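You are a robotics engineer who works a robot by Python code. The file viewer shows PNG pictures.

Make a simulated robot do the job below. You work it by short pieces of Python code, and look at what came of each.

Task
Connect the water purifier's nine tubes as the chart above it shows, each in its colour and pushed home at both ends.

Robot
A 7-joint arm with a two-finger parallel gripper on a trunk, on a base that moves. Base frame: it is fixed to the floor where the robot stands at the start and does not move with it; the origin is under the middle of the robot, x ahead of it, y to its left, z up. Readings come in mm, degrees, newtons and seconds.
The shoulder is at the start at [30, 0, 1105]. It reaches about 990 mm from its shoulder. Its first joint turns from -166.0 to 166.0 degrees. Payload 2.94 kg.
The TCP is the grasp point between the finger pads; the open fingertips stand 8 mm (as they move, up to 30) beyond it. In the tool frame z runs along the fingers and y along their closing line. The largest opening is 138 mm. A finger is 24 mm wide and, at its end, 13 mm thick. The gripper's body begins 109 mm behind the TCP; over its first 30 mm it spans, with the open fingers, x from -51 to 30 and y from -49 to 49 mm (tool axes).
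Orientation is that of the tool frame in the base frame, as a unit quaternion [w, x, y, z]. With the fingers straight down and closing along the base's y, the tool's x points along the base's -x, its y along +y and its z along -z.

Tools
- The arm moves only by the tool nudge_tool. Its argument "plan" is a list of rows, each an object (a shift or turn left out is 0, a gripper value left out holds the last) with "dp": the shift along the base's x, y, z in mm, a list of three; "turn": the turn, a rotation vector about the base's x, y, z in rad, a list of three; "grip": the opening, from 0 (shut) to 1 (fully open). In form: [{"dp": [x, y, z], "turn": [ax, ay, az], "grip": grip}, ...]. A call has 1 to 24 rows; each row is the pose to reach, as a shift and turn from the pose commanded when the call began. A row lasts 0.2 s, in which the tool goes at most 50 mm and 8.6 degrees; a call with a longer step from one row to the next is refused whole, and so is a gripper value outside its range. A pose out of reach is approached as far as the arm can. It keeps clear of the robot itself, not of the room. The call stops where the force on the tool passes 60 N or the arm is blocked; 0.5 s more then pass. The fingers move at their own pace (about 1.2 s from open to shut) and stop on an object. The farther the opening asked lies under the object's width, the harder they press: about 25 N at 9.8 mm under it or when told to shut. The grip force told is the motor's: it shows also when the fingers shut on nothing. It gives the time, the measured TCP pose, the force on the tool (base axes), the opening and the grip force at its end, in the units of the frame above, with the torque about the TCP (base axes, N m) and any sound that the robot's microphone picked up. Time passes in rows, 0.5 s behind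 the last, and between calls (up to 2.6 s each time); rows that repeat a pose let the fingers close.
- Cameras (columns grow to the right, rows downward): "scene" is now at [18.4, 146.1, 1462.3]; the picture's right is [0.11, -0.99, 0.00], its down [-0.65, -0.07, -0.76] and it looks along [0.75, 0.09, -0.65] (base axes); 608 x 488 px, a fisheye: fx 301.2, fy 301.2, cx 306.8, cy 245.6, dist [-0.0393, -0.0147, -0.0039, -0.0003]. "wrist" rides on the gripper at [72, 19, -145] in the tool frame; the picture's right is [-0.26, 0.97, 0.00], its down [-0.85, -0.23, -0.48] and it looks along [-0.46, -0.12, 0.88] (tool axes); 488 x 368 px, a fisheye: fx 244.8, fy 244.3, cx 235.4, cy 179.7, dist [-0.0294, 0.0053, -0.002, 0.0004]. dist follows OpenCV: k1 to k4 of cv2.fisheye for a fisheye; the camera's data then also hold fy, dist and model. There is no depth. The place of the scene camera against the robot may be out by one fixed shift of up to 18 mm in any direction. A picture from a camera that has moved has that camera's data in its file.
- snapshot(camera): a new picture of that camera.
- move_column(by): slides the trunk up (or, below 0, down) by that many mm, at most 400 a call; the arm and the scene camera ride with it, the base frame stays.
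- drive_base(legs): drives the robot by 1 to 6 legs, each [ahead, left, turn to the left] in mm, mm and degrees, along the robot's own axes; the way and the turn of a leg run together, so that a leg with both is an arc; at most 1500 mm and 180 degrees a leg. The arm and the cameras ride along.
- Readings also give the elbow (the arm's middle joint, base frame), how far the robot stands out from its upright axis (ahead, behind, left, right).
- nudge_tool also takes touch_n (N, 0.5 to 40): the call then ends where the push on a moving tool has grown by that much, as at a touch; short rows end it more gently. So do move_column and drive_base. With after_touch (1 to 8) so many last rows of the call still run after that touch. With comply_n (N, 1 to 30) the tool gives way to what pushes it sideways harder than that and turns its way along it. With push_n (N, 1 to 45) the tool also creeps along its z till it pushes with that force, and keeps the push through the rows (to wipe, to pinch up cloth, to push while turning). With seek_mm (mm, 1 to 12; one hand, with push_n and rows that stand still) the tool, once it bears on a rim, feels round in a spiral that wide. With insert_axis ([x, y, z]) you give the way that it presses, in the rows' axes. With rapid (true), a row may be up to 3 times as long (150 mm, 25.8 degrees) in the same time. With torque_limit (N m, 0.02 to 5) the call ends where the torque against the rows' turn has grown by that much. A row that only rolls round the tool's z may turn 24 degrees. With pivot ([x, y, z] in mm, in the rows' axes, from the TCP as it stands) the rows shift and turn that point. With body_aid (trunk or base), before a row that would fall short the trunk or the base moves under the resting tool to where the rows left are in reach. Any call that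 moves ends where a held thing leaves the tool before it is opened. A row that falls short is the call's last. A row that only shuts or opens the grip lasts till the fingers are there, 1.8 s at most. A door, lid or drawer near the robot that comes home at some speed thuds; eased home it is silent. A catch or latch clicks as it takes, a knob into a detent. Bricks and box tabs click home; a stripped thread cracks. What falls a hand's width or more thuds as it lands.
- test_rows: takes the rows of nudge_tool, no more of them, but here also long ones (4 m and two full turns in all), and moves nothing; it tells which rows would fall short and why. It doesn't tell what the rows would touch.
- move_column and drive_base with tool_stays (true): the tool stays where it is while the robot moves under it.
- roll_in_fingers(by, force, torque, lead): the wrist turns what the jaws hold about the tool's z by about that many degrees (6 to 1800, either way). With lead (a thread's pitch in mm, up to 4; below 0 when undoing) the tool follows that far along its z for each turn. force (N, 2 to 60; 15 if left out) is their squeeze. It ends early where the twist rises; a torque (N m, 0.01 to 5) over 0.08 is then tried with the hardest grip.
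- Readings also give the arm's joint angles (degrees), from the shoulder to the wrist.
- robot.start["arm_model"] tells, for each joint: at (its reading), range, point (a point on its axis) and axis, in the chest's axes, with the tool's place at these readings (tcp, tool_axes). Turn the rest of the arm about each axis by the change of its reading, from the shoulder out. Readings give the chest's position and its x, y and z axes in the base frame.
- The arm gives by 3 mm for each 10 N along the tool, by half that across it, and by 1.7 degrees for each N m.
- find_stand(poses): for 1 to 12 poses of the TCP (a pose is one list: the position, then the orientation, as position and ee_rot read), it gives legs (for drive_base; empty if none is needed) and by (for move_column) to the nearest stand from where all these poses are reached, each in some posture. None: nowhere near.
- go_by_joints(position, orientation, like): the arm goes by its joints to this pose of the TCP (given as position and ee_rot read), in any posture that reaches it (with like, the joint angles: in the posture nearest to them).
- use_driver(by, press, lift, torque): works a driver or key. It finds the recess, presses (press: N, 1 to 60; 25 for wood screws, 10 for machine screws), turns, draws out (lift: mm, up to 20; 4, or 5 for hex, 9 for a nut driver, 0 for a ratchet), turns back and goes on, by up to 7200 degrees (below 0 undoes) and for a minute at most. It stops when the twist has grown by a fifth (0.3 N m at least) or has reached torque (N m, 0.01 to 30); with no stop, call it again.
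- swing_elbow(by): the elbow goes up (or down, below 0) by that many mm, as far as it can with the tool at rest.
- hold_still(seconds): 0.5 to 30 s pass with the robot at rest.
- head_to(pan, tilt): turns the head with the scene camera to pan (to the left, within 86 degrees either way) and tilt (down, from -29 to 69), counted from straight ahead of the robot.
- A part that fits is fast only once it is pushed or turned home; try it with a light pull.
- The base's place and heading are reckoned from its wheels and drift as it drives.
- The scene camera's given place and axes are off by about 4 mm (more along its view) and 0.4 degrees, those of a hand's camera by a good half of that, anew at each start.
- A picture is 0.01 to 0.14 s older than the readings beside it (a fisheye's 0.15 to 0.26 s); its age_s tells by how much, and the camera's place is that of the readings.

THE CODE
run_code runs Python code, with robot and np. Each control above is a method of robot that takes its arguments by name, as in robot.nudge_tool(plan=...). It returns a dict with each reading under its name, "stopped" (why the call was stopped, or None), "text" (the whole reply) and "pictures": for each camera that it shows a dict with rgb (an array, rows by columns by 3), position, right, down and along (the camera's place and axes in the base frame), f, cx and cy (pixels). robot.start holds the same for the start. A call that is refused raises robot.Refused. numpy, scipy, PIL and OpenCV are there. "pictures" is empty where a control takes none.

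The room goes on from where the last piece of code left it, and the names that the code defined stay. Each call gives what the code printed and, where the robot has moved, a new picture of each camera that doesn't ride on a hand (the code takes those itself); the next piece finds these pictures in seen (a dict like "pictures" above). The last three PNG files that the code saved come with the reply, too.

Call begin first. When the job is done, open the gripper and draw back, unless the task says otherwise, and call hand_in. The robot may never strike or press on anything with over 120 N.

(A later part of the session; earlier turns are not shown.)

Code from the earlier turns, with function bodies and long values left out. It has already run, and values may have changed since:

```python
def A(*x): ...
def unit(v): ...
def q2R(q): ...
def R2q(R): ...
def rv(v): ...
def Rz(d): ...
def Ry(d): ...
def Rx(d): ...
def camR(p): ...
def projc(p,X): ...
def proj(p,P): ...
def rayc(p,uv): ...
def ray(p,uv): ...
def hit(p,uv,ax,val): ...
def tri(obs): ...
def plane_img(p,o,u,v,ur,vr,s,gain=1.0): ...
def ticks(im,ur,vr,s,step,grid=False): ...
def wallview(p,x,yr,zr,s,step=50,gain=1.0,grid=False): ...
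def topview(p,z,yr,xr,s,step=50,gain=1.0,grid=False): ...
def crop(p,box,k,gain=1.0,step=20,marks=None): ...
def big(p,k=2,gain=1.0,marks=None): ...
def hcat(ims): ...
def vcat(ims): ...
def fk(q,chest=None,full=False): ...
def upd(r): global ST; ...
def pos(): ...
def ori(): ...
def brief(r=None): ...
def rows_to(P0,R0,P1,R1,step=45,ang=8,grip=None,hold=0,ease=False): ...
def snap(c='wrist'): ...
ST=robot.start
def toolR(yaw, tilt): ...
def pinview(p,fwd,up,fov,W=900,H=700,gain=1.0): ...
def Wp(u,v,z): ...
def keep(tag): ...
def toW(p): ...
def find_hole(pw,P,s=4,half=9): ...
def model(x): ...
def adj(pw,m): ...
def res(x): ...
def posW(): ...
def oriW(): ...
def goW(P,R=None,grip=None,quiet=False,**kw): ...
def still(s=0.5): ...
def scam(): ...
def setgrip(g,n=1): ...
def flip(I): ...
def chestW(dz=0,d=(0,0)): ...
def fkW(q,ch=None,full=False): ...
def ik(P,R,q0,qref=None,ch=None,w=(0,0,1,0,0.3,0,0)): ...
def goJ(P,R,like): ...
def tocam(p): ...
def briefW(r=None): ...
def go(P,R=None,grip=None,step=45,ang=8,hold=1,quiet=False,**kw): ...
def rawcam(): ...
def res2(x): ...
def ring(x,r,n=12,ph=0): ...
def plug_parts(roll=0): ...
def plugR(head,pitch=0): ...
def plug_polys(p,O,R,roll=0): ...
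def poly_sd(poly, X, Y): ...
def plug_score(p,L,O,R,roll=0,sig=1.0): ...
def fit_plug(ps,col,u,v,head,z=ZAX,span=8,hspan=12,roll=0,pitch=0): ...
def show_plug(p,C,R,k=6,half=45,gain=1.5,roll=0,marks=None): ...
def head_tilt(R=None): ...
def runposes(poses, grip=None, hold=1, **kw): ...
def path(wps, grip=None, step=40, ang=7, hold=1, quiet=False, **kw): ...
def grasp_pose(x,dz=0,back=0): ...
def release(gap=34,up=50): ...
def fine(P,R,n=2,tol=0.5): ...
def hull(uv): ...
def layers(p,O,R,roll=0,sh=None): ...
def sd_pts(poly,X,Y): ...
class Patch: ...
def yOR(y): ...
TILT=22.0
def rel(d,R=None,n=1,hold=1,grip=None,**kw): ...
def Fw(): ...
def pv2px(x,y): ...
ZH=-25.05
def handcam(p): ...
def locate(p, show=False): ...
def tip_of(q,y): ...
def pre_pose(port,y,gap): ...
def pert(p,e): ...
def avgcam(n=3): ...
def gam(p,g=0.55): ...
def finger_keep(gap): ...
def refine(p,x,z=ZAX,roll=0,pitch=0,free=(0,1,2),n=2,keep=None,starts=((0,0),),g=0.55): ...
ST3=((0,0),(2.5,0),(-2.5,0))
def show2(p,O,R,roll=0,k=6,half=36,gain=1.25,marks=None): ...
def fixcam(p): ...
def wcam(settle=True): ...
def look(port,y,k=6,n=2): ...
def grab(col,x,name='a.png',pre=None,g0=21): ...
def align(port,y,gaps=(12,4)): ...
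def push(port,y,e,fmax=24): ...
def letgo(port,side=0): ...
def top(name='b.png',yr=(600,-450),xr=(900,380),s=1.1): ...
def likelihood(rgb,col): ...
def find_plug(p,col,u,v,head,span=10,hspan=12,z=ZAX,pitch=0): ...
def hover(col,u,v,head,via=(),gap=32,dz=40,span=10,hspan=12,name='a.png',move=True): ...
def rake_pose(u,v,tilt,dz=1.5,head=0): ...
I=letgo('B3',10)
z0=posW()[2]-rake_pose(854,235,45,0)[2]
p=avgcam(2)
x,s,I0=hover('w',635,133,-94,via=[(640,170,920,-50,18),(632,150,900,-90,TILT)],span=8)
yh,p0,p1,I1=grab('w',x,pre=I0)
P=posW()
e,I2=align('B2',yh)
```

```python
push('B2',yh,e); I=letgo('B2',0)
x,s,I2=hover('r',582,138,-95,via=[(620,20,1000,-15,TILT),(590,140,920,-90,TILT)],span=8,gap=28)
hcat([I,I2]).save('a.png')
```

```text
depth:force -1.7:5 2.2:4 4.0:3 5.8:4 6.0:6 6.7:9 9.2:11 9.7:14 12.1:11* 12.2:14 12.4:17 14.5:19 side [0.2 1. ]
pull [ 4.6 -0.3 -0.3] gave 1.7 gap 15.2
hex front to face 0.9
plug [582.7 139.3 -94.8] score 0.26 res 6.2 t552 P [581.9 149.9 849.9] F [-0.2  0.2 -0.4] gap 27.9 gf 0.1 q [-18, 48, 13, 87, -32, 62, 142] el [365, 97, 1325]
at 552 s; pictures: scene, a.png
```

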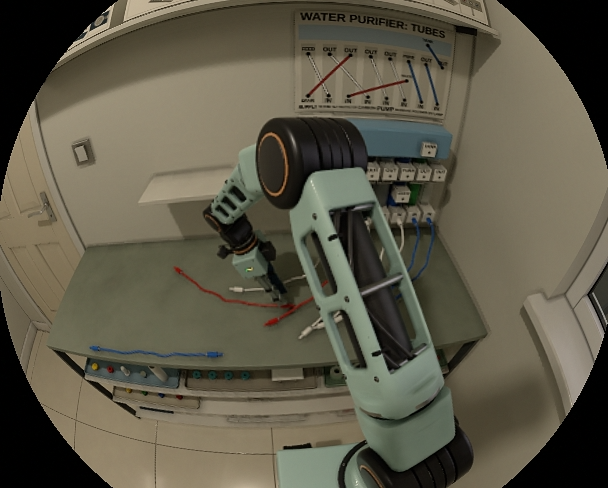

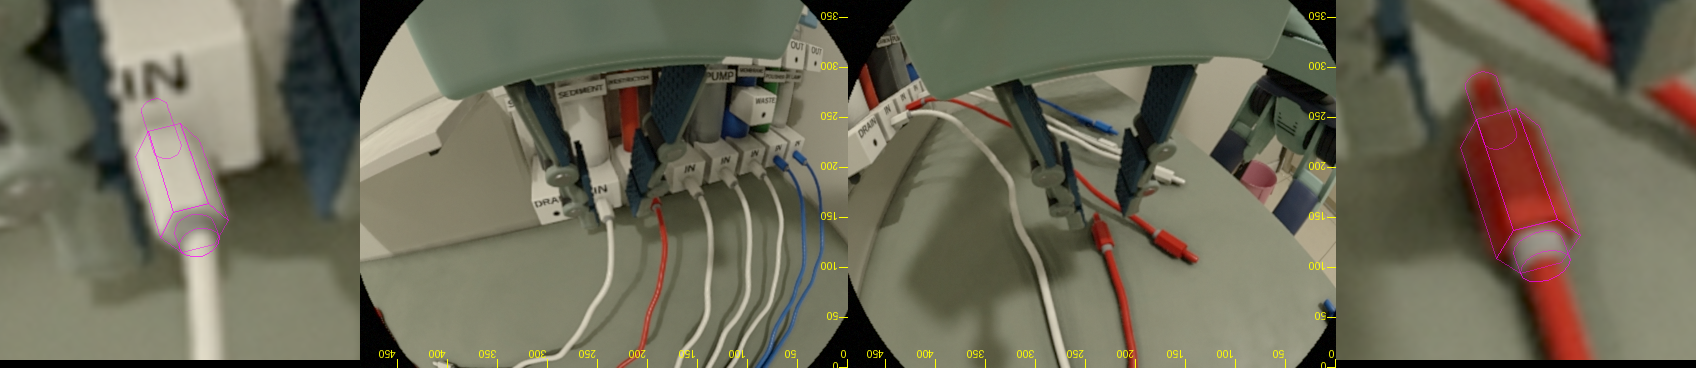

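```python
src20=r'''
_locate=locate
def locate(p):
    q,f,e=_locate(p)
    if len(f)<2:
        e=A(0.5,0.5,-0.1,0,0,0); q=pert(p,e); q['tcp']=p['tcp']+e[:3]
    return q,f,e
'''
open('lib20.py','w').write(src20); exec(src20)
yh,p0,p1,I1=grab('r',x)
P=posW()
path([(P[0],P[1],860,-95,TILT),(510,130,935,-95,TILT),(480,30,950,-70,TILT),(560,40,940,-20,TILT),(640,42,932,0,TILT),pre_pose('B1',yh,40)],step=25,ang=6)
e,I2=align('B1',yh)
hcat([I1,I2]).save('a.png')
```

```text
grab tries 1 open fit [11.5  0.3] F0 [-0.2  0.2  0.1] z 811.0 t557 P [584.7 151.1 811.1] F [ 0.  -0.   0.4] gap 15.2 gf 24.6 q [-19, 52, 11, 87, -32, 58, 143] el [378, 107, 1303] 
  in hand [9.6 0.5] 7.3
t563 P [711.9  44.2 928.8] F [-0.4 -0.7  0.2] gap 15.2 gf 24.9 q [17, 38, 30, 96, -38, 33, 33] el [332, -55, 1371] 
few holes 1
B1 holes 1 corr [ 0.5  0.5 -0.1] tip-port [-39.3   2.9  -0.4] dir [-0.3 -0. ] refit [1.8 0.3] 6.4 gap 15.2 F [ 0.1  0.2 -0.2]
few holes 1
B1 holes 1 corr [ 0.5  0.5 -0.1] tip-port [-12.9  -0.8   0.2] dir [-0.3 -0. ] refit [1.7 0.3] 6.6 gap 15.2 F [ 0.1  0.2 -0.4]
few holes 1
B1 holes 1 corr [ 0.5  0.5 -0.1] tip-port [-3.6  0.  -0.7] dir [-0.3 -0.1] refit [1.4 0.3] 6.7 gap 15.2 F [-0.1  0.5 -0.2]
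few holes 1
B1 holes 1 corr [ 0.5  0.5 -0.1] tip-port [-3.6 -2.1  0.8] dir [-0.3 -0.1] refit [1.5 0.3] 6.6 gap 15.2 F [-0.1  0.2 -0.2]
few holes 1
B1 holes 1 corr [ 0.5  0.5 -0.1] tip-port [-4.1  2.2 -0.4] dir [-0.3 -0.1] refit [1.7 0.3] 7.0 gap 15.2 F [-0.1 -0.1  0.2]
at 569 s; pictures: scene, a.png
```

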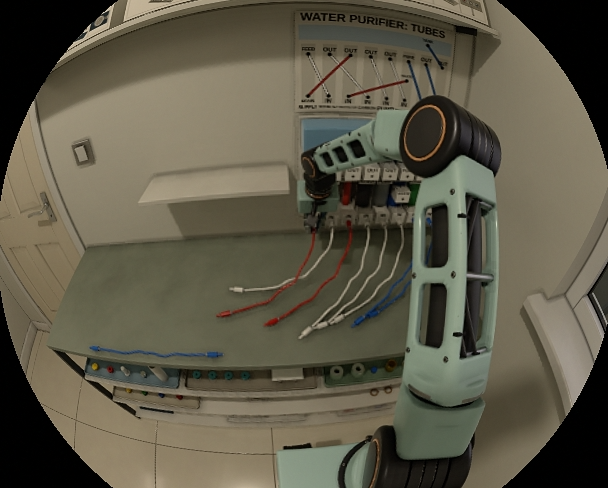

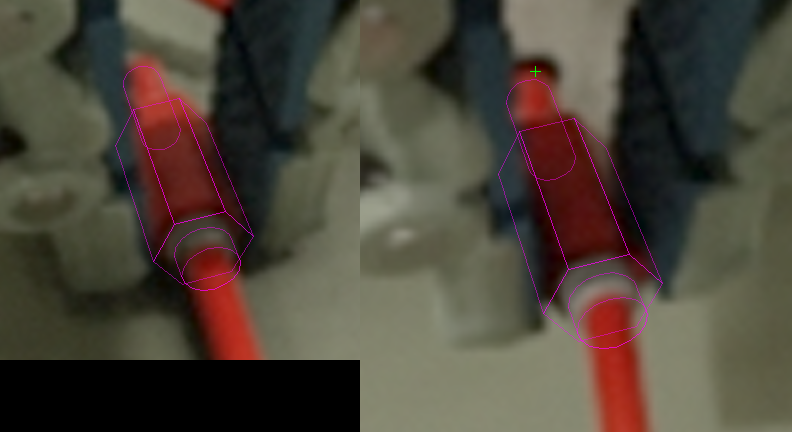

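```python
yh[0]=11.3
rel(A(-1.5,-2.0,0.3),hold=2)
p,q,e,y2,I=look('B1',yh,k=8); I.save('a.png')
```

```text
few holes 1
B1 holes 1 corr [ 0.5  0.5 -0.1] tip-port [-3.1 -0.4  0.3] dir [-0.3 -0.1] refit [-0.3  0.3] 6.5 gap 15.2 F [ 0.  -0.3  0.1]
at 570 s; pictures: scene, a.png
```

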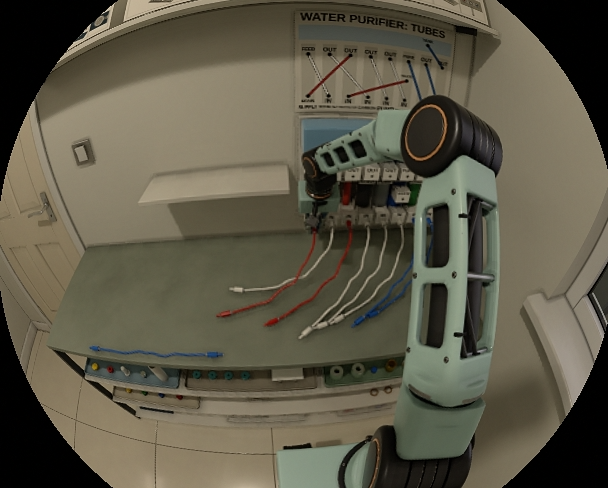

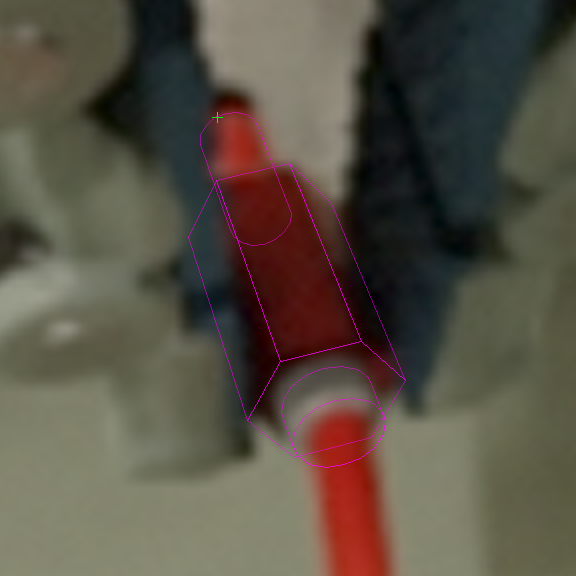

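```python
push('B1',yh,e); I=letgo('B1',0); I.save('a.png')
path([(620,-20,1020,0,TILT)])
top('b.png',(450,-450),(800,380),1.5)
```

```text
depth:force -0.9:3 2.0:3 3.1:5 6.5:2 6.8:4 6.7:7 7.3:10 8.8:12 11.7:9* 12.5:12 12.7:16 12.9:19 side [-1.   2.8]
pull [ 5.2  0.9 -2. ] gave 0.6 gap 14.6
hex front to face 0.5
t590 P [ 619.6  -18.2 1020.4] F [ 0.  -0.3 -0.1] gap 25.7 gf 0.0 q [39, 18, 43, 111, -22, 35, 16] el [211, -68, 1439]
at 591 s; pictures: scene, a.png, b.png
```

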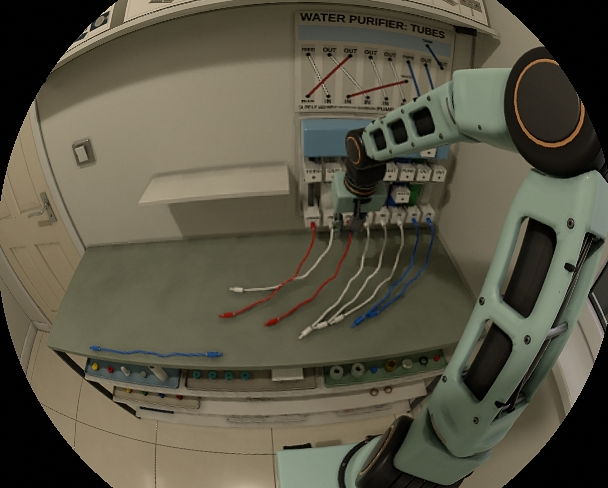

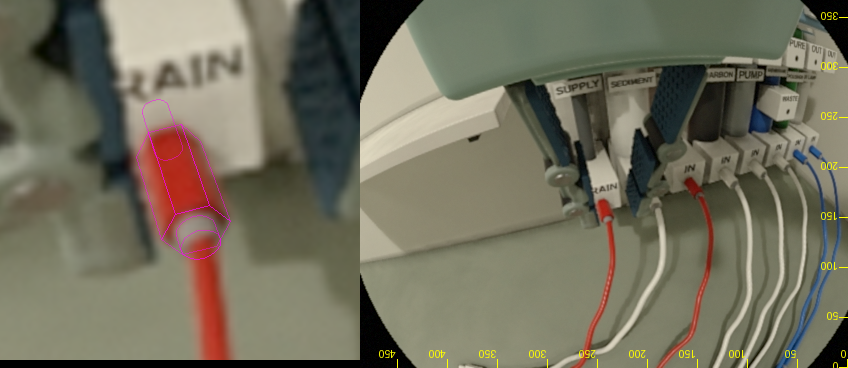

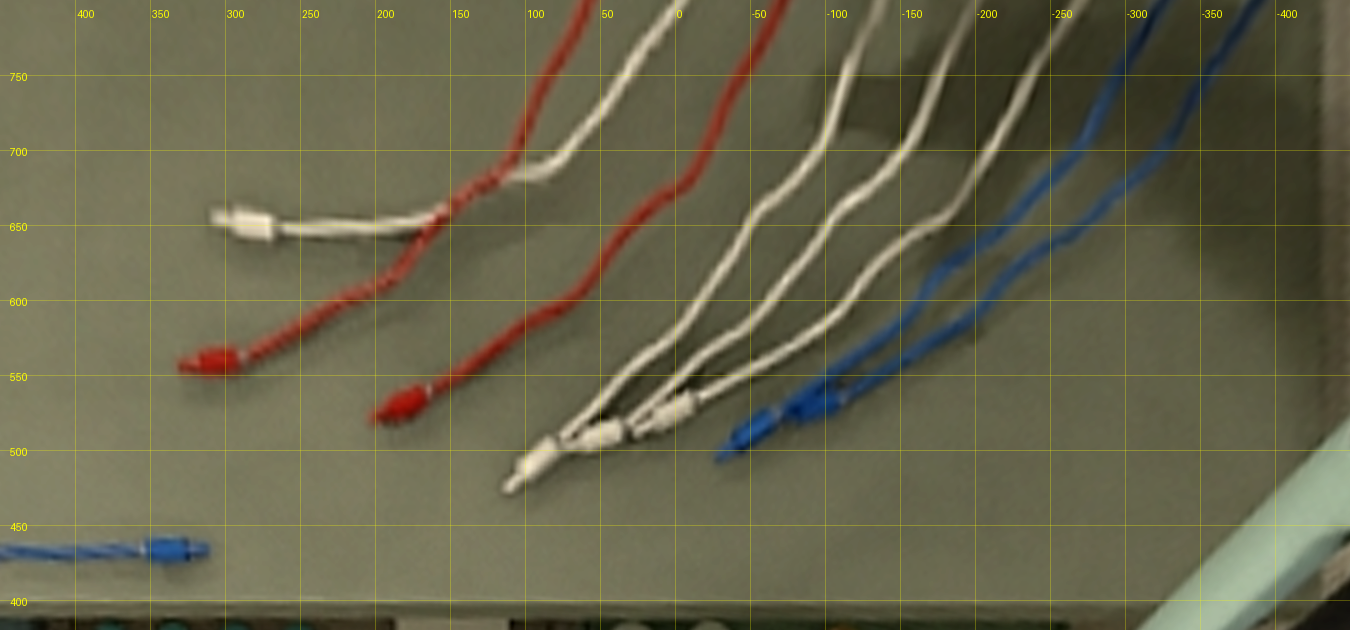

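```python
x,s,I0=hover('r',559,301,98,via=[(560,200,980,50,TILT),(555,280,900,95,TILT)],span=10)
```

```text
plug [559.2 293.8  98.3] score 0.27 res 5.9 t595 P [561.3 288.7 848.8] F [ 0.1 -0.   0.2] gap 31.5 gf 0.1 q [18, 61, 59, 97, -42, 44, -47] el [405, -75, 1264]
at 595 s; pictures: scene, a.png
```

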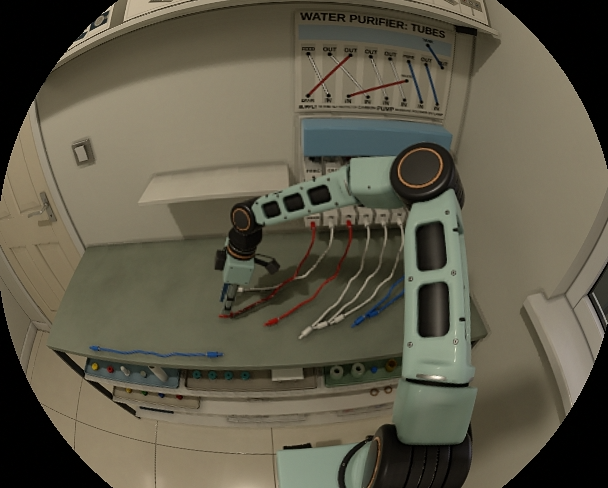

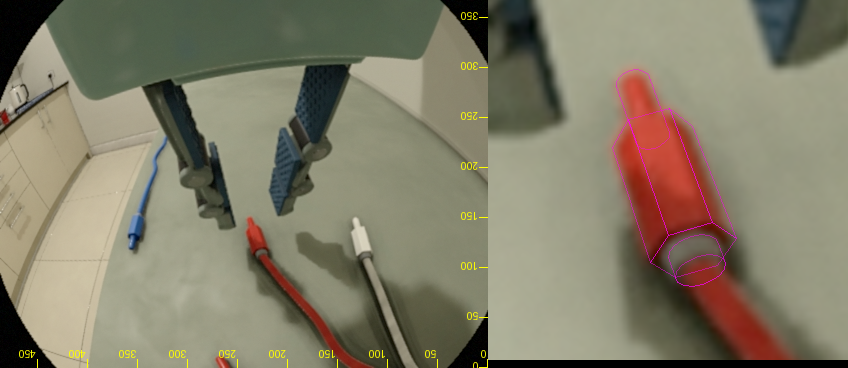

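```python
yh,p0,p1,I1=grab('r',x)
P=posW()
path([(P[0]+12,P[1]-20,850,98,TILT),(600,220,940,80,TILT),(620,150,1020,45,TILT),(640,50,1080,10,TILT),(660,-50,1086,0,TILT)],step=20,ang=5)
still(1.0); s=scam(); p=avgcam(2)
y2,err=refine(handcam(p),yh[:3],z=ZH,free=(0,1),keep=finger_keep(p['gap']),starts=ST3); print(y2,err)
hcat([I1,show2(handcam(p),*yOR(y2),k=5),flip(big(gam(p,0.7),1,1.2)),crop(s,(220,130,480,350),2,1.3)]).save('a.png')
```

```text
grab tries 2 open fit [12.6 -0.1] F0 [-0.  -0.3  0. ] z 810.9 t604 P [560.9 280.3 811.1] F [-0.1 -0.2  0. ] gap 15.2 gf 25.0 q [18, 64, 56, 98, -44, 39, -48] el [414, -74, 1244] 
  in hand [12.5  0.7] 5.4
t610 P [ 659.5  -48.9 1085.7] F [0.  0.2 0.3] gap 15.2 gf 24.4 q [42, 21, 46, 96, -21, 47, 10] el [219, -85, 1433] 
[ 12.5    0.96   0.   -25.05   0.     0.  ] 8.45559326179585
at 612 s; pictures: scene, a.png
```

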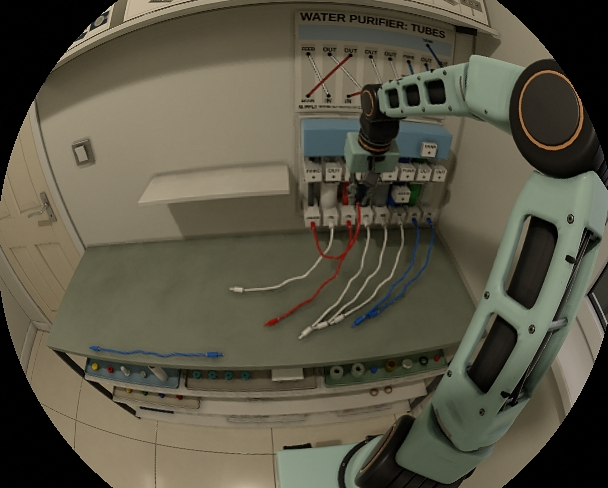

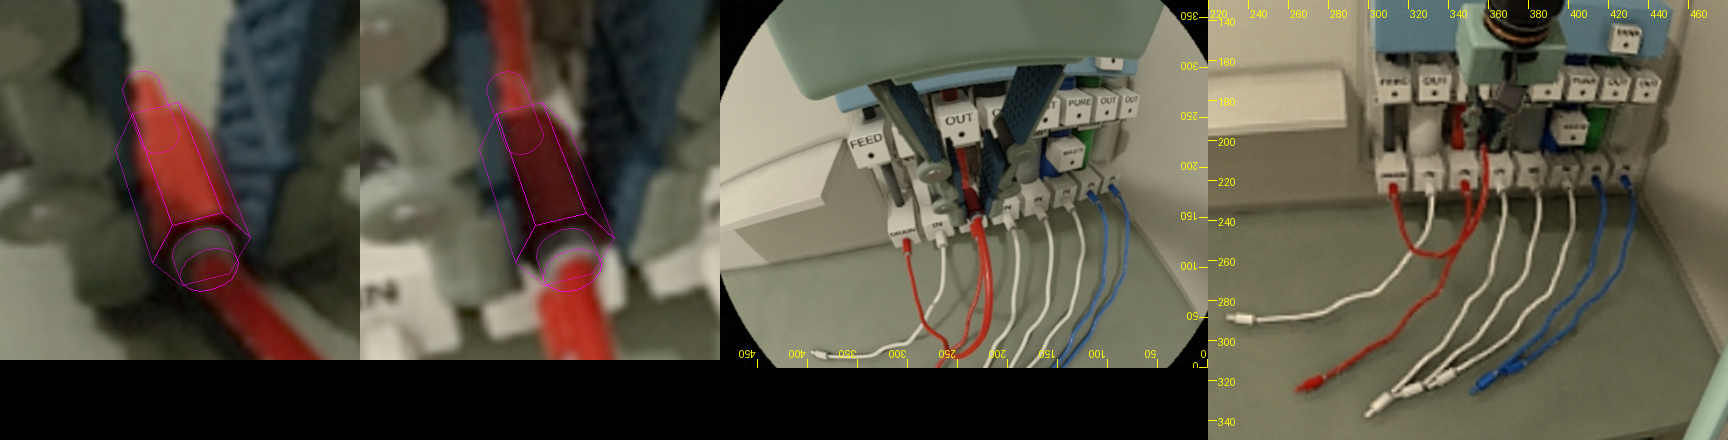

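```python
path([pre_pose('T3',yh,40)],step=20,quiet=True)
e,I2=align('T3',yh); I2.save('a.png')
push('T3',yh,e); I=letgo('T3',0)
hcat([I2,I]).save('a.png')
```

```text
T3 holes 7 corr [1.5 0.4 0.1] tip-port [-39.6  -1.1  -0.3] dir [-0.2 -0.2] refit [-0.  -0.2] 7.8 gap 15.2 F [-0.6 -0.2 -0.4]
T3 holes 8 corr [0.9 0.5 0.7] tip-port [-11.8  -0.1  -0.1] dir [-0.2  0.1] refit [-0.4  0.1] 8.5 gap 15.2 F [-0.1 -0.1 -0.4]
T3 holes 8 corr [0.9 0.9 0.4] tip-port [-3.4  0.5  0.1] dir [-0.2  0.2] refit [-1.2  0.2] 8.1 gap 15.2 F [-0.2 -0.   0. ]
depth:force 0.7:3 1.6:2 3.7:4 5.0:4 6.7:5 8.5:7 8.5:9 10.4:12 13.7:10* 14.4:11 14.6:17 14.8:19 side [0.2 0.8]
pull [ 5.7 -0.5  0.2] gave 0.9 gap 15.2
hex front to face 0.4
at 636 s; pictures: scene, a.png
```

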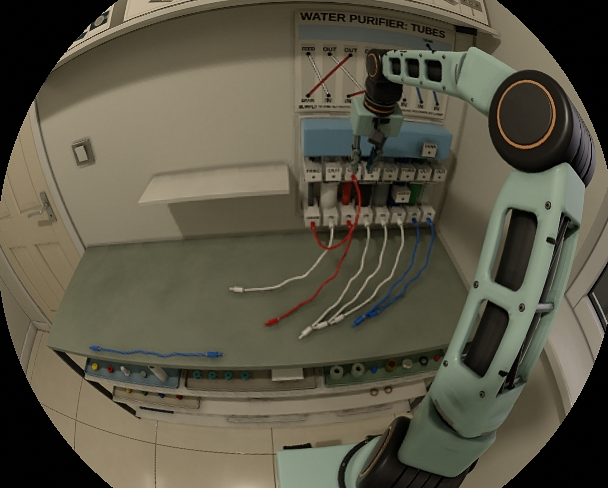

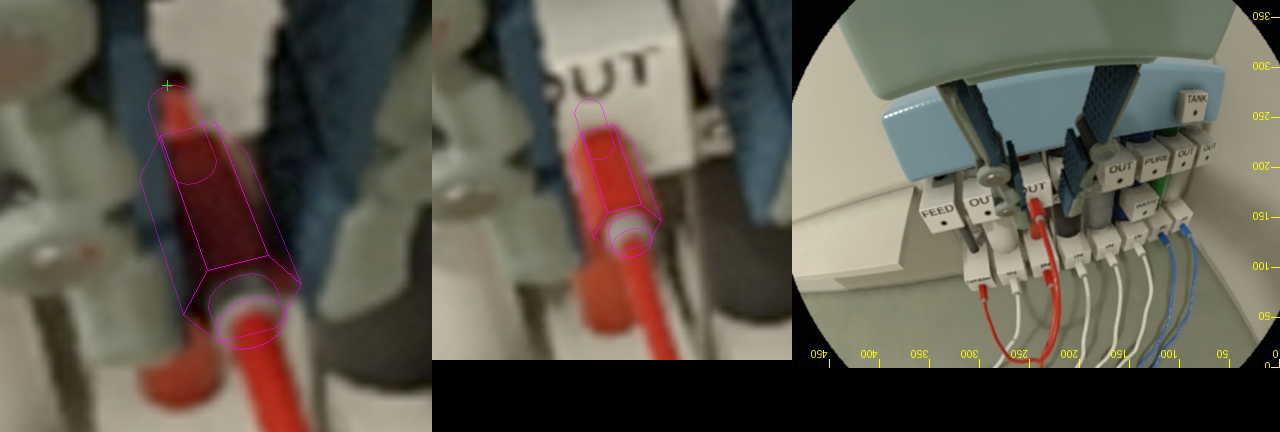

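```python
x,s,I0=hover('w',650,274,84,via=[(620,60,1130,10,TILT),(600,220,1000,60,TILT),(640,260,900,84,TILT)],span=10)
if s<0.25: raise RuntimeError('score')
yh,p0,p1,I1=grab('w',x,pre=I0)
P=posW()
path([(P[0],P[1]-25,850,84,TILT),(645,190,940,65,TILT),(650,130,1020,35,TILT),(670,70,1080,5,TILT),pre_pose('T1',yh,40)],step=20,ang=5)
e,I2=align('T1',yh)
hcat([I1,I2]).save('a.png')
```

```text
plug [647.8 271.1  80.9] score 0.32 res 6.4 t641 P [649.9 261.8 850.3] F [ 0.2  0.  -0.4] gap 31.9 gf 0.1 q [16, 63, 54, 85, -38, 44, -44] el [413, -64, 1252] 
grab tries 1 open fit [11.4 -0.4] F0 [ 0.1 -0.2  0.2] z 810.9 t647 P [645.  258.8 811.4] F [ 0.2 -0.   0.2] gap 15.4 gf 24.7 q [15, 65, 51, 86, -39, 39, -41] el [423, -65, 1237] 
  in hand [11.7  0.8] 9.0
t649 P [645.6 189.4 940.6] F [-0.4  0.2 -0.1] gap 0.3 gf 20.4 q [26, 47, 55, 96, -30, 41, -31] el [348, -99, 1339] ['stopped in row 11: the held thing left the tool; the commanded pose is now the measured one']
Traceback (most recent call last):
  File "code74", line 6, in <module>
    path([(P[0],P[1]-25,850,84,TILT),(645,190,940,65,TILT),(650,130,1020,35,TILT),(670,70,1080,5,TILT),pre_pose('T1',yh,40)],step=20,ang=5)
    ~~~~^^^^^^^^^^^^^^^^^^^^^^^^^^^^^^^^^^^^^^^^^^^^^^^^^^^^^^^^^^^^^^^^^^^^^^^^^^^^^^^^^^^^^^^^^^^^^^^^^^^^^^^^^^^^^^^^^^^^^^^^^^^^^^^^^^^
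RuntimeError: move ended early
at 649 s; pictures: scene, a.png
```

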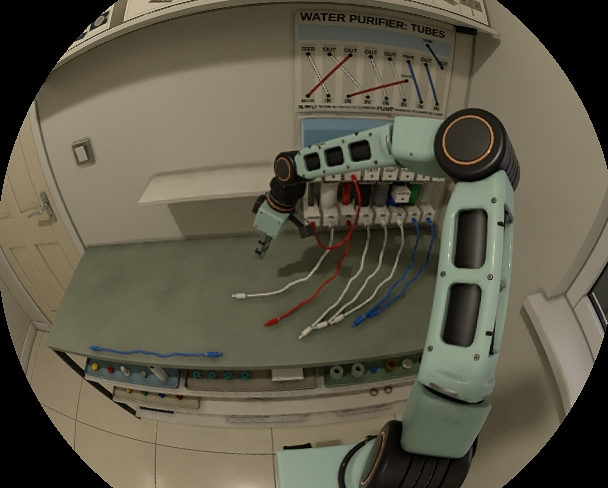

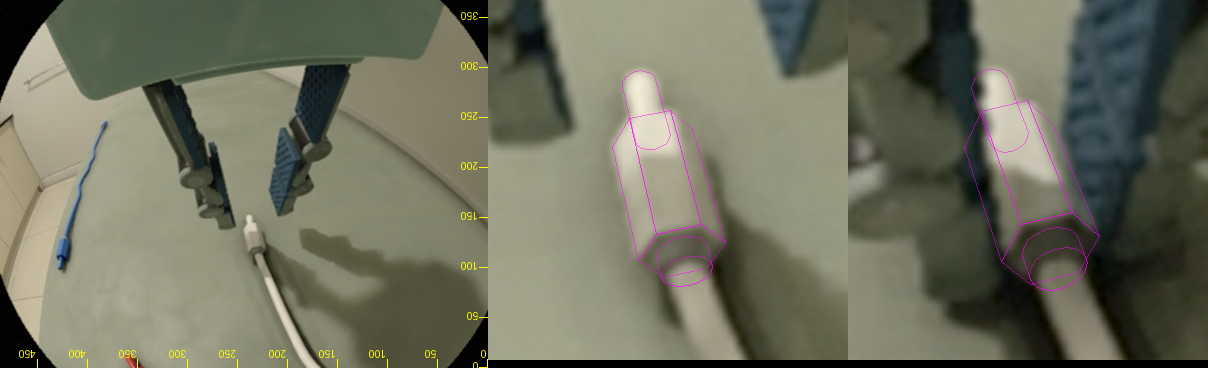

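```python
s=scam(); print(hit(s,(238,296),2,786))
x,s,I0=hover('w',620,262,90,via=[(620,240,920,85,TILT)],span=12,hspan=12)
```

```text
[624.21 279.09 786.  ]
plug [623.9 261.2  87.6] score 0.35 res 5.2 t651 P [619.7 249.6 850.9] F [-0.3 -0.   0.2] gap 31.9 gf 0.0 q [19, 61, 54, 90, -36, 44, -50] el [404, -80, 1264]
at 651 s; pictures: scene, a.png
```

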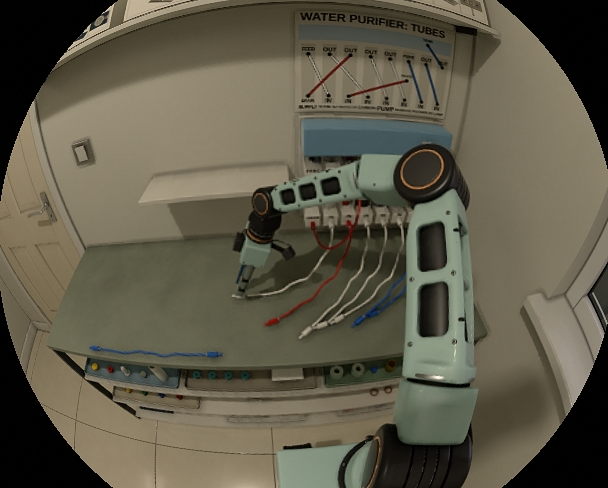

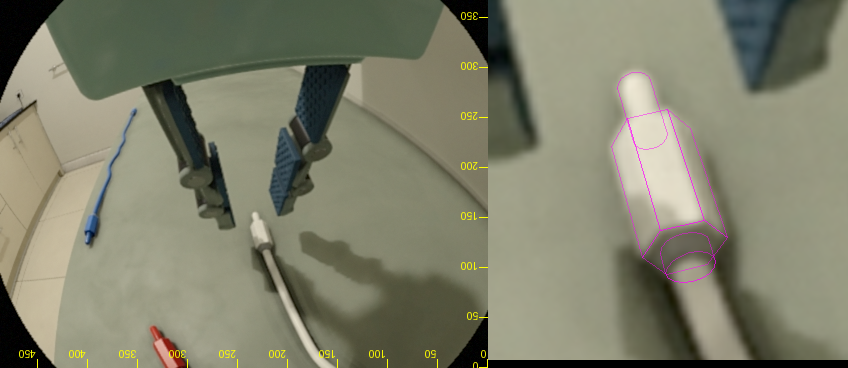

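```python
yh,p0,p1,I1=grab('w',x)
ims=[I1]
for i in range(3):
    setgrip(19/138); setgrip(0); p=avgcam(2)
    y,e=refine(handcam(p),(yh[0],0.6,0),z=ZH,free=(0,1),keep=finger_keep(p['gap'])); print(y[:2],e,end=' '); briefW()
    ims.append(show2(handcam(p),*yOR(y),k=5))
hcat(ims).save('a.png')
```

```text
grab tries 2 open fit [12.1  0.9] F0 [-0.2 -0.2  0.4] z 811.0 t660 P [624.8 249.  810.8] F [-0.4  0.2  0.2] gap 15.2 gf 24.9 q [18, 65, 52, 90, -39, 39, -48] el [416, -78, 1244] 
  in hand [12.5  0.5] 7.8
[12.38  0.44] 7.832324698569071 t661 P [624.8 249.  810.7] F [-0.3 -0.2 -0.4] gap 15.2 gf 25.2 q [18, 65, 52, 90, -39, 39, -48] el [416, -78, 1244] 
[12.35  0.46] 7.5820119032372775 t663 P [624.8 249.  810.7] F [ 0. -0. -0.] gap 15.3 gf 24.9 q [18, 65, 52, 90, -39, 39, -48] el [416, -78, 1244] 
[12.29  0.48] 7.71007159104578 t665 P [624.9 249.  810.7] F [ 0.1 -0.4 -0.2] gap 15.1 gf 24.8 q [18, 65, 52, 90, -39, 39, -48] el [416, -78, 1244]
at 665 s; pictures: scene, a.png
```

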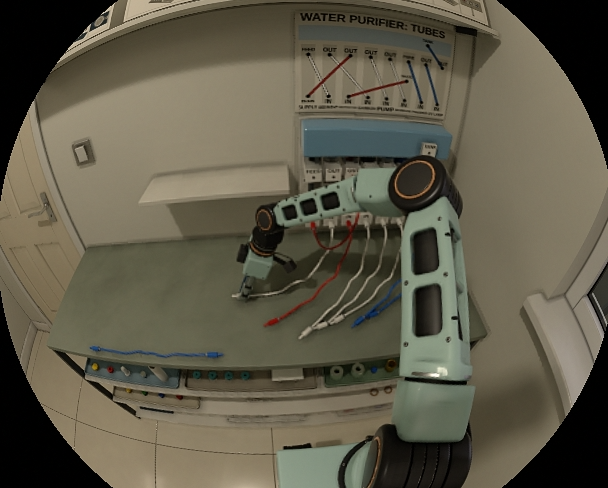

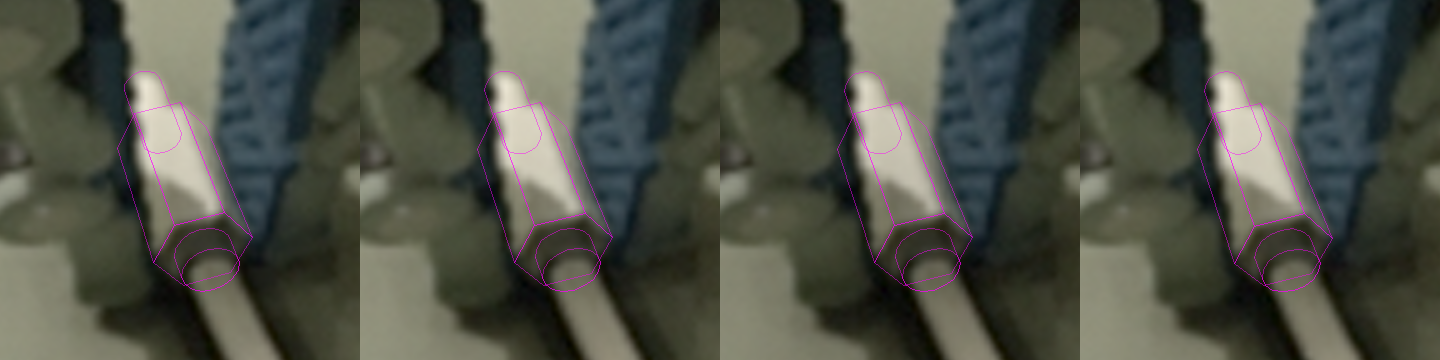

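```python
yh[0]=12.3; P=posW(); ims=[]
for w in [(P[0],P[1]-3,820,87,TILT),(P[0]+2,P[1]-25,850,86,TILT),(632,205,895,77,TILT),(640,185,940,65,TILT),(650,130,1020,35,TILT)]:
    path([w],step=10,ang=3,quiet=True)
    p=avgcam(2); y,e=refine(handcam(p),(yh[0],0.6,0),z=ZH,free=(0,1),keep=finger_keep(p['gap'])); print(y[:2],round(e,1),ST['finger_gap'],Fw().round(1))
    ims.append(show2(handcam(p),*yOR(yh),k=5))
hcat(ims).save('a.png')
```

```text
[12.21  0.56] 7.6 15.1 [-0.  -0.1 -0.3]
[13.    0.44] 10.0 15.1 [-0.   0.3 -0.4]
[13.08  0.53] 11.7 15.1 [-0.  -0.   0.2]
[12.87  0.6 ] 12.4 15.1 [-0.4 -0.2 -0. ]
[11.59  0.73] 12.3 15.1 [ 0.  -0.2 -0.3]
at 675 s; pictures: scene, a.png
```

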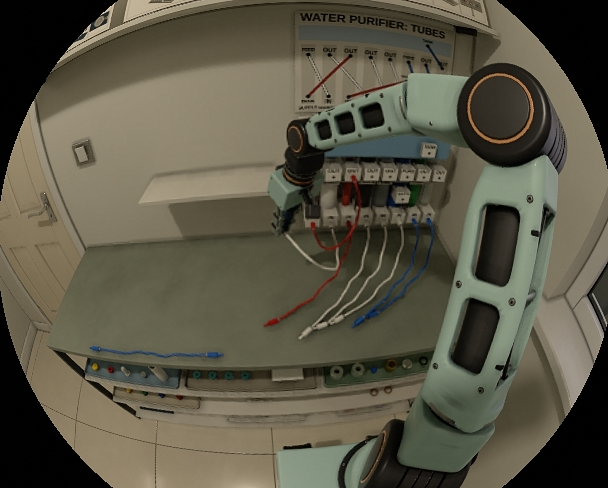

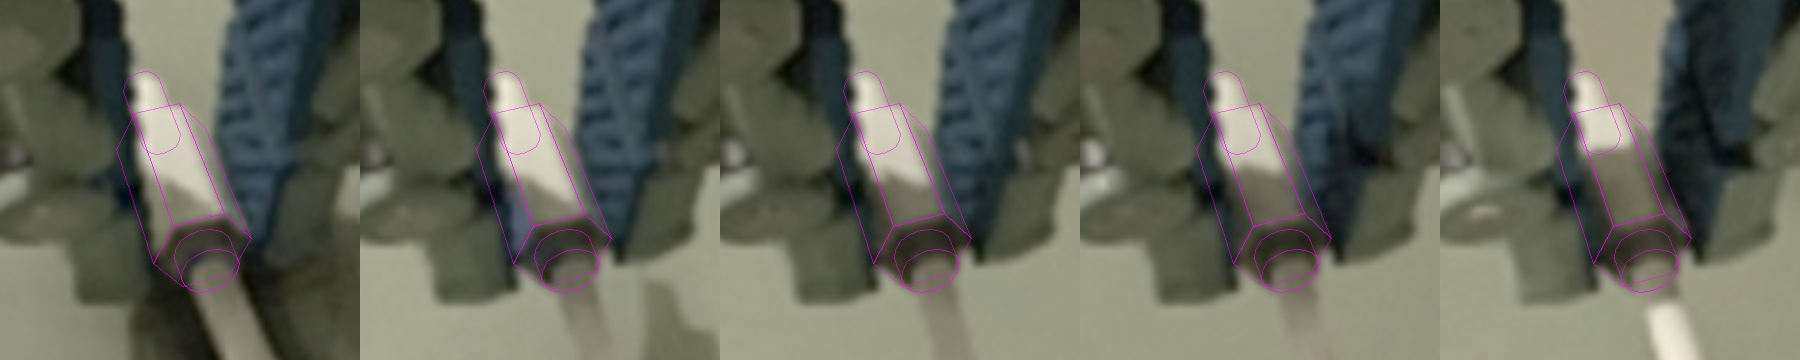

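```python
path([(670,70,1080,5,TILT),pre_pose('T1',yh,40)],step=10,ang=3)
e,I2=align('T1',yh)
hcat([I2,crop(scam(),(240,130,480,350),2,1.3)]).save('a.png')
```

```text
t679 P [ 708.1   43.1 1086.6] F [0.1 0.3 0. ] gap 15.1 gf 25.2 q [20, 27, 35, 86, -24, 51, 21] el [276, -45, 1415] 
T1 holes 7 corr [0.6 0.8 0.5] tip-port [-38.6   1.2   1.2] dir [-0.3  0.1] refit [-0.5  0.1] 7.9 gap 15.1 F [-0.1  0.5 -0.2]
T1 holes 6 corr [0.6 0.2 0.3] tip-port [-12.2   0.2   0.1] dir [-0.3  0.1] refit [-0.7  0.5] 7.6 gap 15.1 F [-0.3  0.4  0.1]
T1 holes 6 corr [ 0.4  0.5 -0.2] tip-port [-3.9  0.2 -0.6] dir [-0.3  0.1] refit [-0.8  0.4] 7.1 gap 15.1 F [ 0.2 -0.2 -0.2]
at 685 s; pictures: scene, a.png
```

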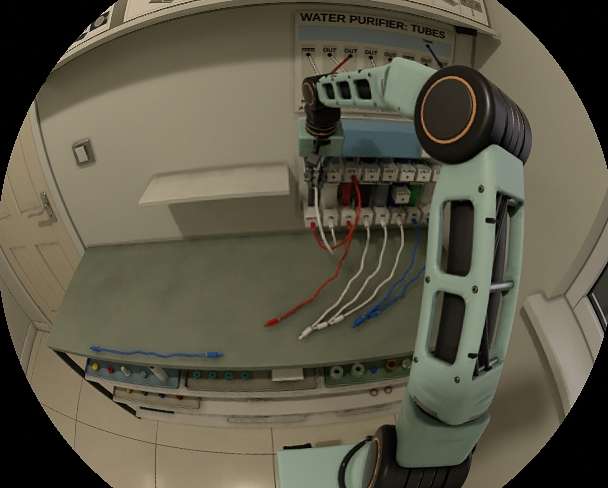

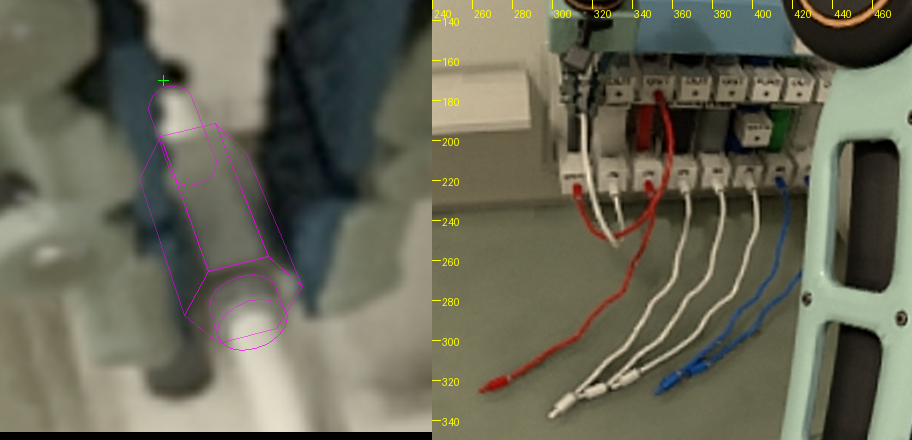

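```python
push('T1',yh,e); I=letgo('T1',0)
x,s,I0=hover('r',531,171,115,via=[(580,60,1140,10,TILT),(520,130,1020,70,TILT),(525,160,900,112,TILT)],span=10)
hcat([I,I0]).save('a.png')
```

```text
depth:force -0.4:4 1.8:3 2.8:5 4.9:3 6.7:5 6.9:8 8.5:10 9.7:12 13.2:10* 13.7:12 13.0:17 13.1:19 side [-1.   1.1]
pull [4.9 1.2 0.5] gave -0.2 gap 15.1
hex front to face 0.9
plug [532.  170.9 113.5] score 0.27 res 4.8 t709 P [536.8 158.  851.9] F [-0.2  0.1  0.2] gap 32.2 gf 0.0 q [26, 50, 45, 103, -17, 45, -93] el [363, -104, 1323]
at 709 s; pictures: scene, a.png
```

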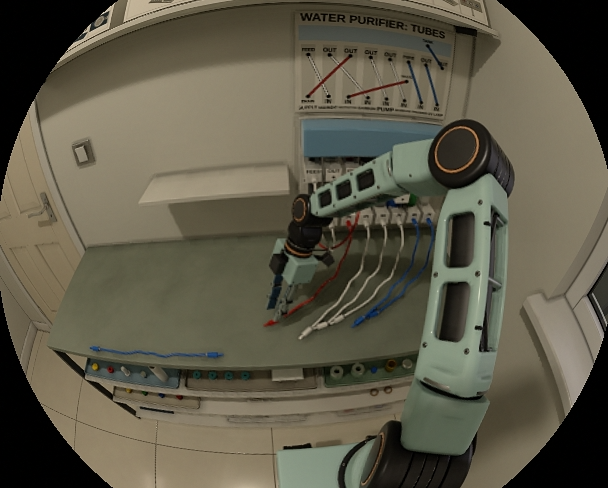

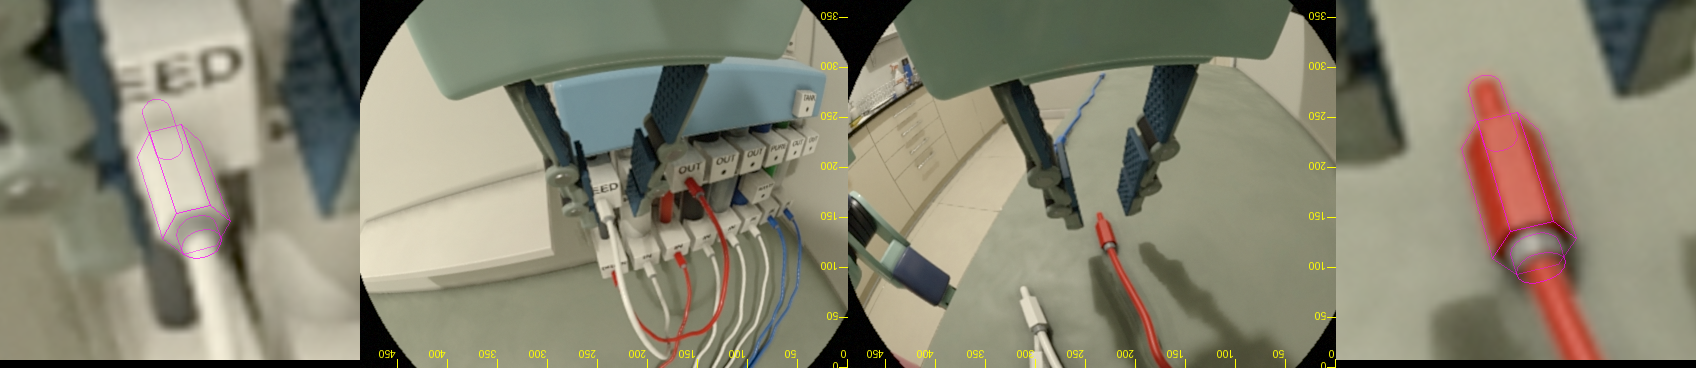

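```python
src21=r'''
def reseat(yh):
    setgrip(19/138); setgrip(0); p=avgcam(2)
    y,e=refine(handcam(p),(yh[0],0.6,0),z=ZH,free=(0,1),keep=finger_keep(p['gap']),starts=ST3); print('  reseat',y[:2].round(1),round(e,1),ST['finger_gap'])
    y[1]=0.6
    if abs(y[0]-yh[0])<1.5: y[0]=(y[0]+yh[0])/2
    return y,show2(handcam(p),*yOR(y),k=5)
'''
open('lib21.py','w').write(src21); exec(src21)
yh,p0,p1,I1=grab('r',x); yh,I1=reseat(yh)
P=posW(); h,_=head_tilt()
path([(P[0]+2,P[1]-3,822,h,TILT),(548,135,860,h-2,TILT),(560,60,950,85,TILT),(570,-80,1010,40,TILT),(600,-200,1010,0,TILT),pre_pose('W',yh,40)],step=10,ang=3)
e,I2=align('W',yh)
hcat([I1,I2,crop(scam(),(240,130,480,350),2,1.3)]).save('a.png')
```

```text
grab tries 1 open fit [12.1  0.1] F0 [0.2 0.2 0.4] z 811.3 t715 P [536.4 158.5 811.1] F [-0.  -0.1 -0.2] gap 15.3 gf 25.1 q [24, 54, 42, 103, -18, 40, -92] el [378, -104, 1300] 
  in hand [12.1  0.7] 6.6
  reseat [7.9 0.5] 6.5 15.1
t730 P [ 708.6 -228.8 1006.9] F [ 0.2  0.3 -0.1] gap 15.1 gf 24.7 q [36, 36, 18, 81, -3, 43, -21] el [291, -131, 1381] 
W holes 2 corr [ 2.  -0.   0.6] tip-port [-40.6   0.4  -0.1] dir [-0.1  0.4] refit [-0.9  0.2] 8.3 gap 15.1 F [ 0.1  0.2 -0.2]
W holes 4 corr [ 1.1 -0.   0. ] tip-port [-11.8   0.2   0.1] dir [-0.1 -0.1] refit [-0.5 -0.2] 8.2 gap 15.1 F [-0.1  0.1 -0.2]
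W holes 3 corr [0.6 0.1 0.4] tip-port [-3.8 -0.1  0.2] dir [-0.1 -0.1] refit [-0.6  0. ] 8.3 gap 15.1 F [-0.3 -0.1 -0.2]
at 737 s; pictures: scene, a.png
```

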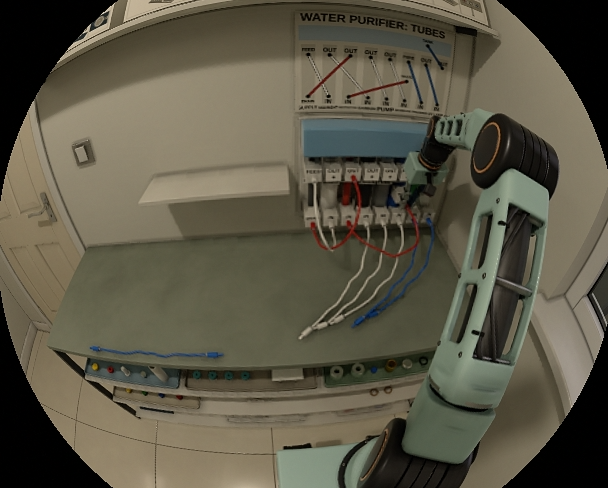

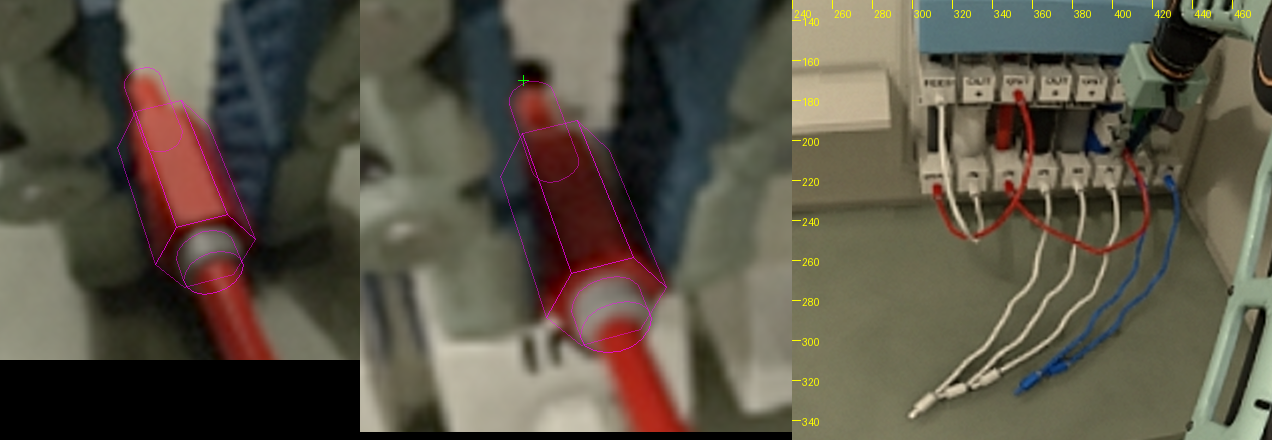

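```python
yh[0]=7.5
push('W',yh,e,fmax=20)
setgrip(20/138); rel(A(-5,0,0),hold=2); setgrip(0); still(); briefW()
u0=posW()[0]
for i in range(8):
    r=rel(A(2,0,0),hold=3); print(round(posW()[0]-u0,1),Fw().round(1),ST['finger_gap'],'snap' in r['text'],end=' | ')
    if Fw()[0]<-17: break
rel(A(Fw()[0]*0.45,0,0),n=2,hold=3); briefW()
I=letgo('W',0); I.save('a.png')
```

```text
depth:force 0.3:2 1.0:5 1.4:8 4.1:5 7.5:3 8.8:5 9.0:8 10.3:11 10.9:14 15.2:11* 15.3:14 15.4:19 side [1.5 1.8]
pull [ 4.8 -1.6 -3.2] gave 0.6 gap 15.1
t755 P [ 759.8 -228.1 1008. ] F [-0.   0.5  0.4] gap 15.4 gf 25.3 q [31, 44, 16, 67, -4, 50, -18] el [327, -131, 1346] 
0.2 [-3.9  1.2  0.6] 15.4 False | 0.2 [-6.2  0.9  0.7] 15.4 False | -1.0 [-10.4   1.5   1.2] 15.4 False | -0.8 [-14.9   2.    1.6] 15.4 False | -0.6 [-18.4   2.5   1.4] 15.4 False | t761 P [ 758.9 -227.8 1008.5] F [-2.6  0.5 -0.2] gap 15.4 gf 24.4 q [30, 44, 16, 66, -4, 50, -18] el [329, -128, 1342] 
hex front to face 0.2
at 764 s; pictures: scene, a.png
```

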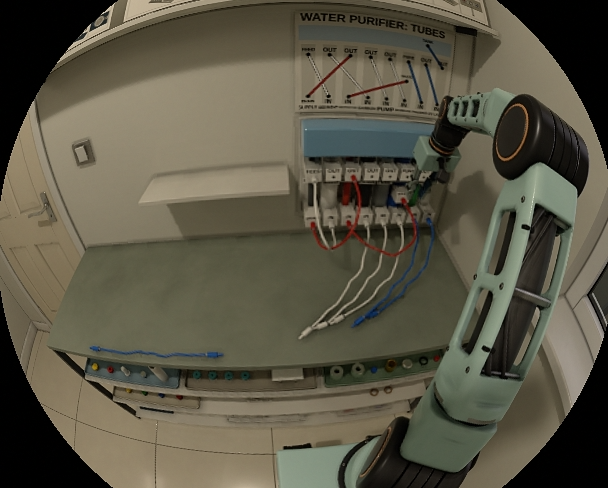

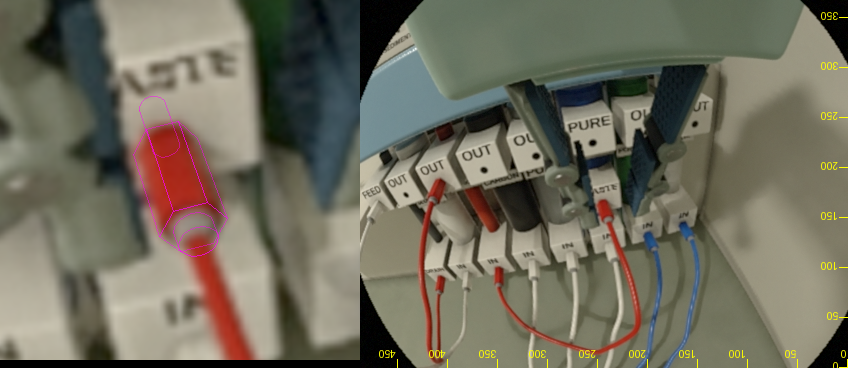

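```python
x,s,I0=hover('w',495,84,130,via=[(590,-200,1090,0,TILT),(500,0,1020,70,15),(495,70,900,128,TILT)],span=10,gap=28)
```

```text
plug [491.7  86.9 130.7] score 0.19 res 5.3 t771 P [501.6  75.1 852.5] F [-0.  -0.1  0. ] gap 27.8 gf 0.1 q [31, 46, 41, 107, -14, 50, -117] el [337, -122, 1339]
at 771 s; pictures: scene, a.png
```

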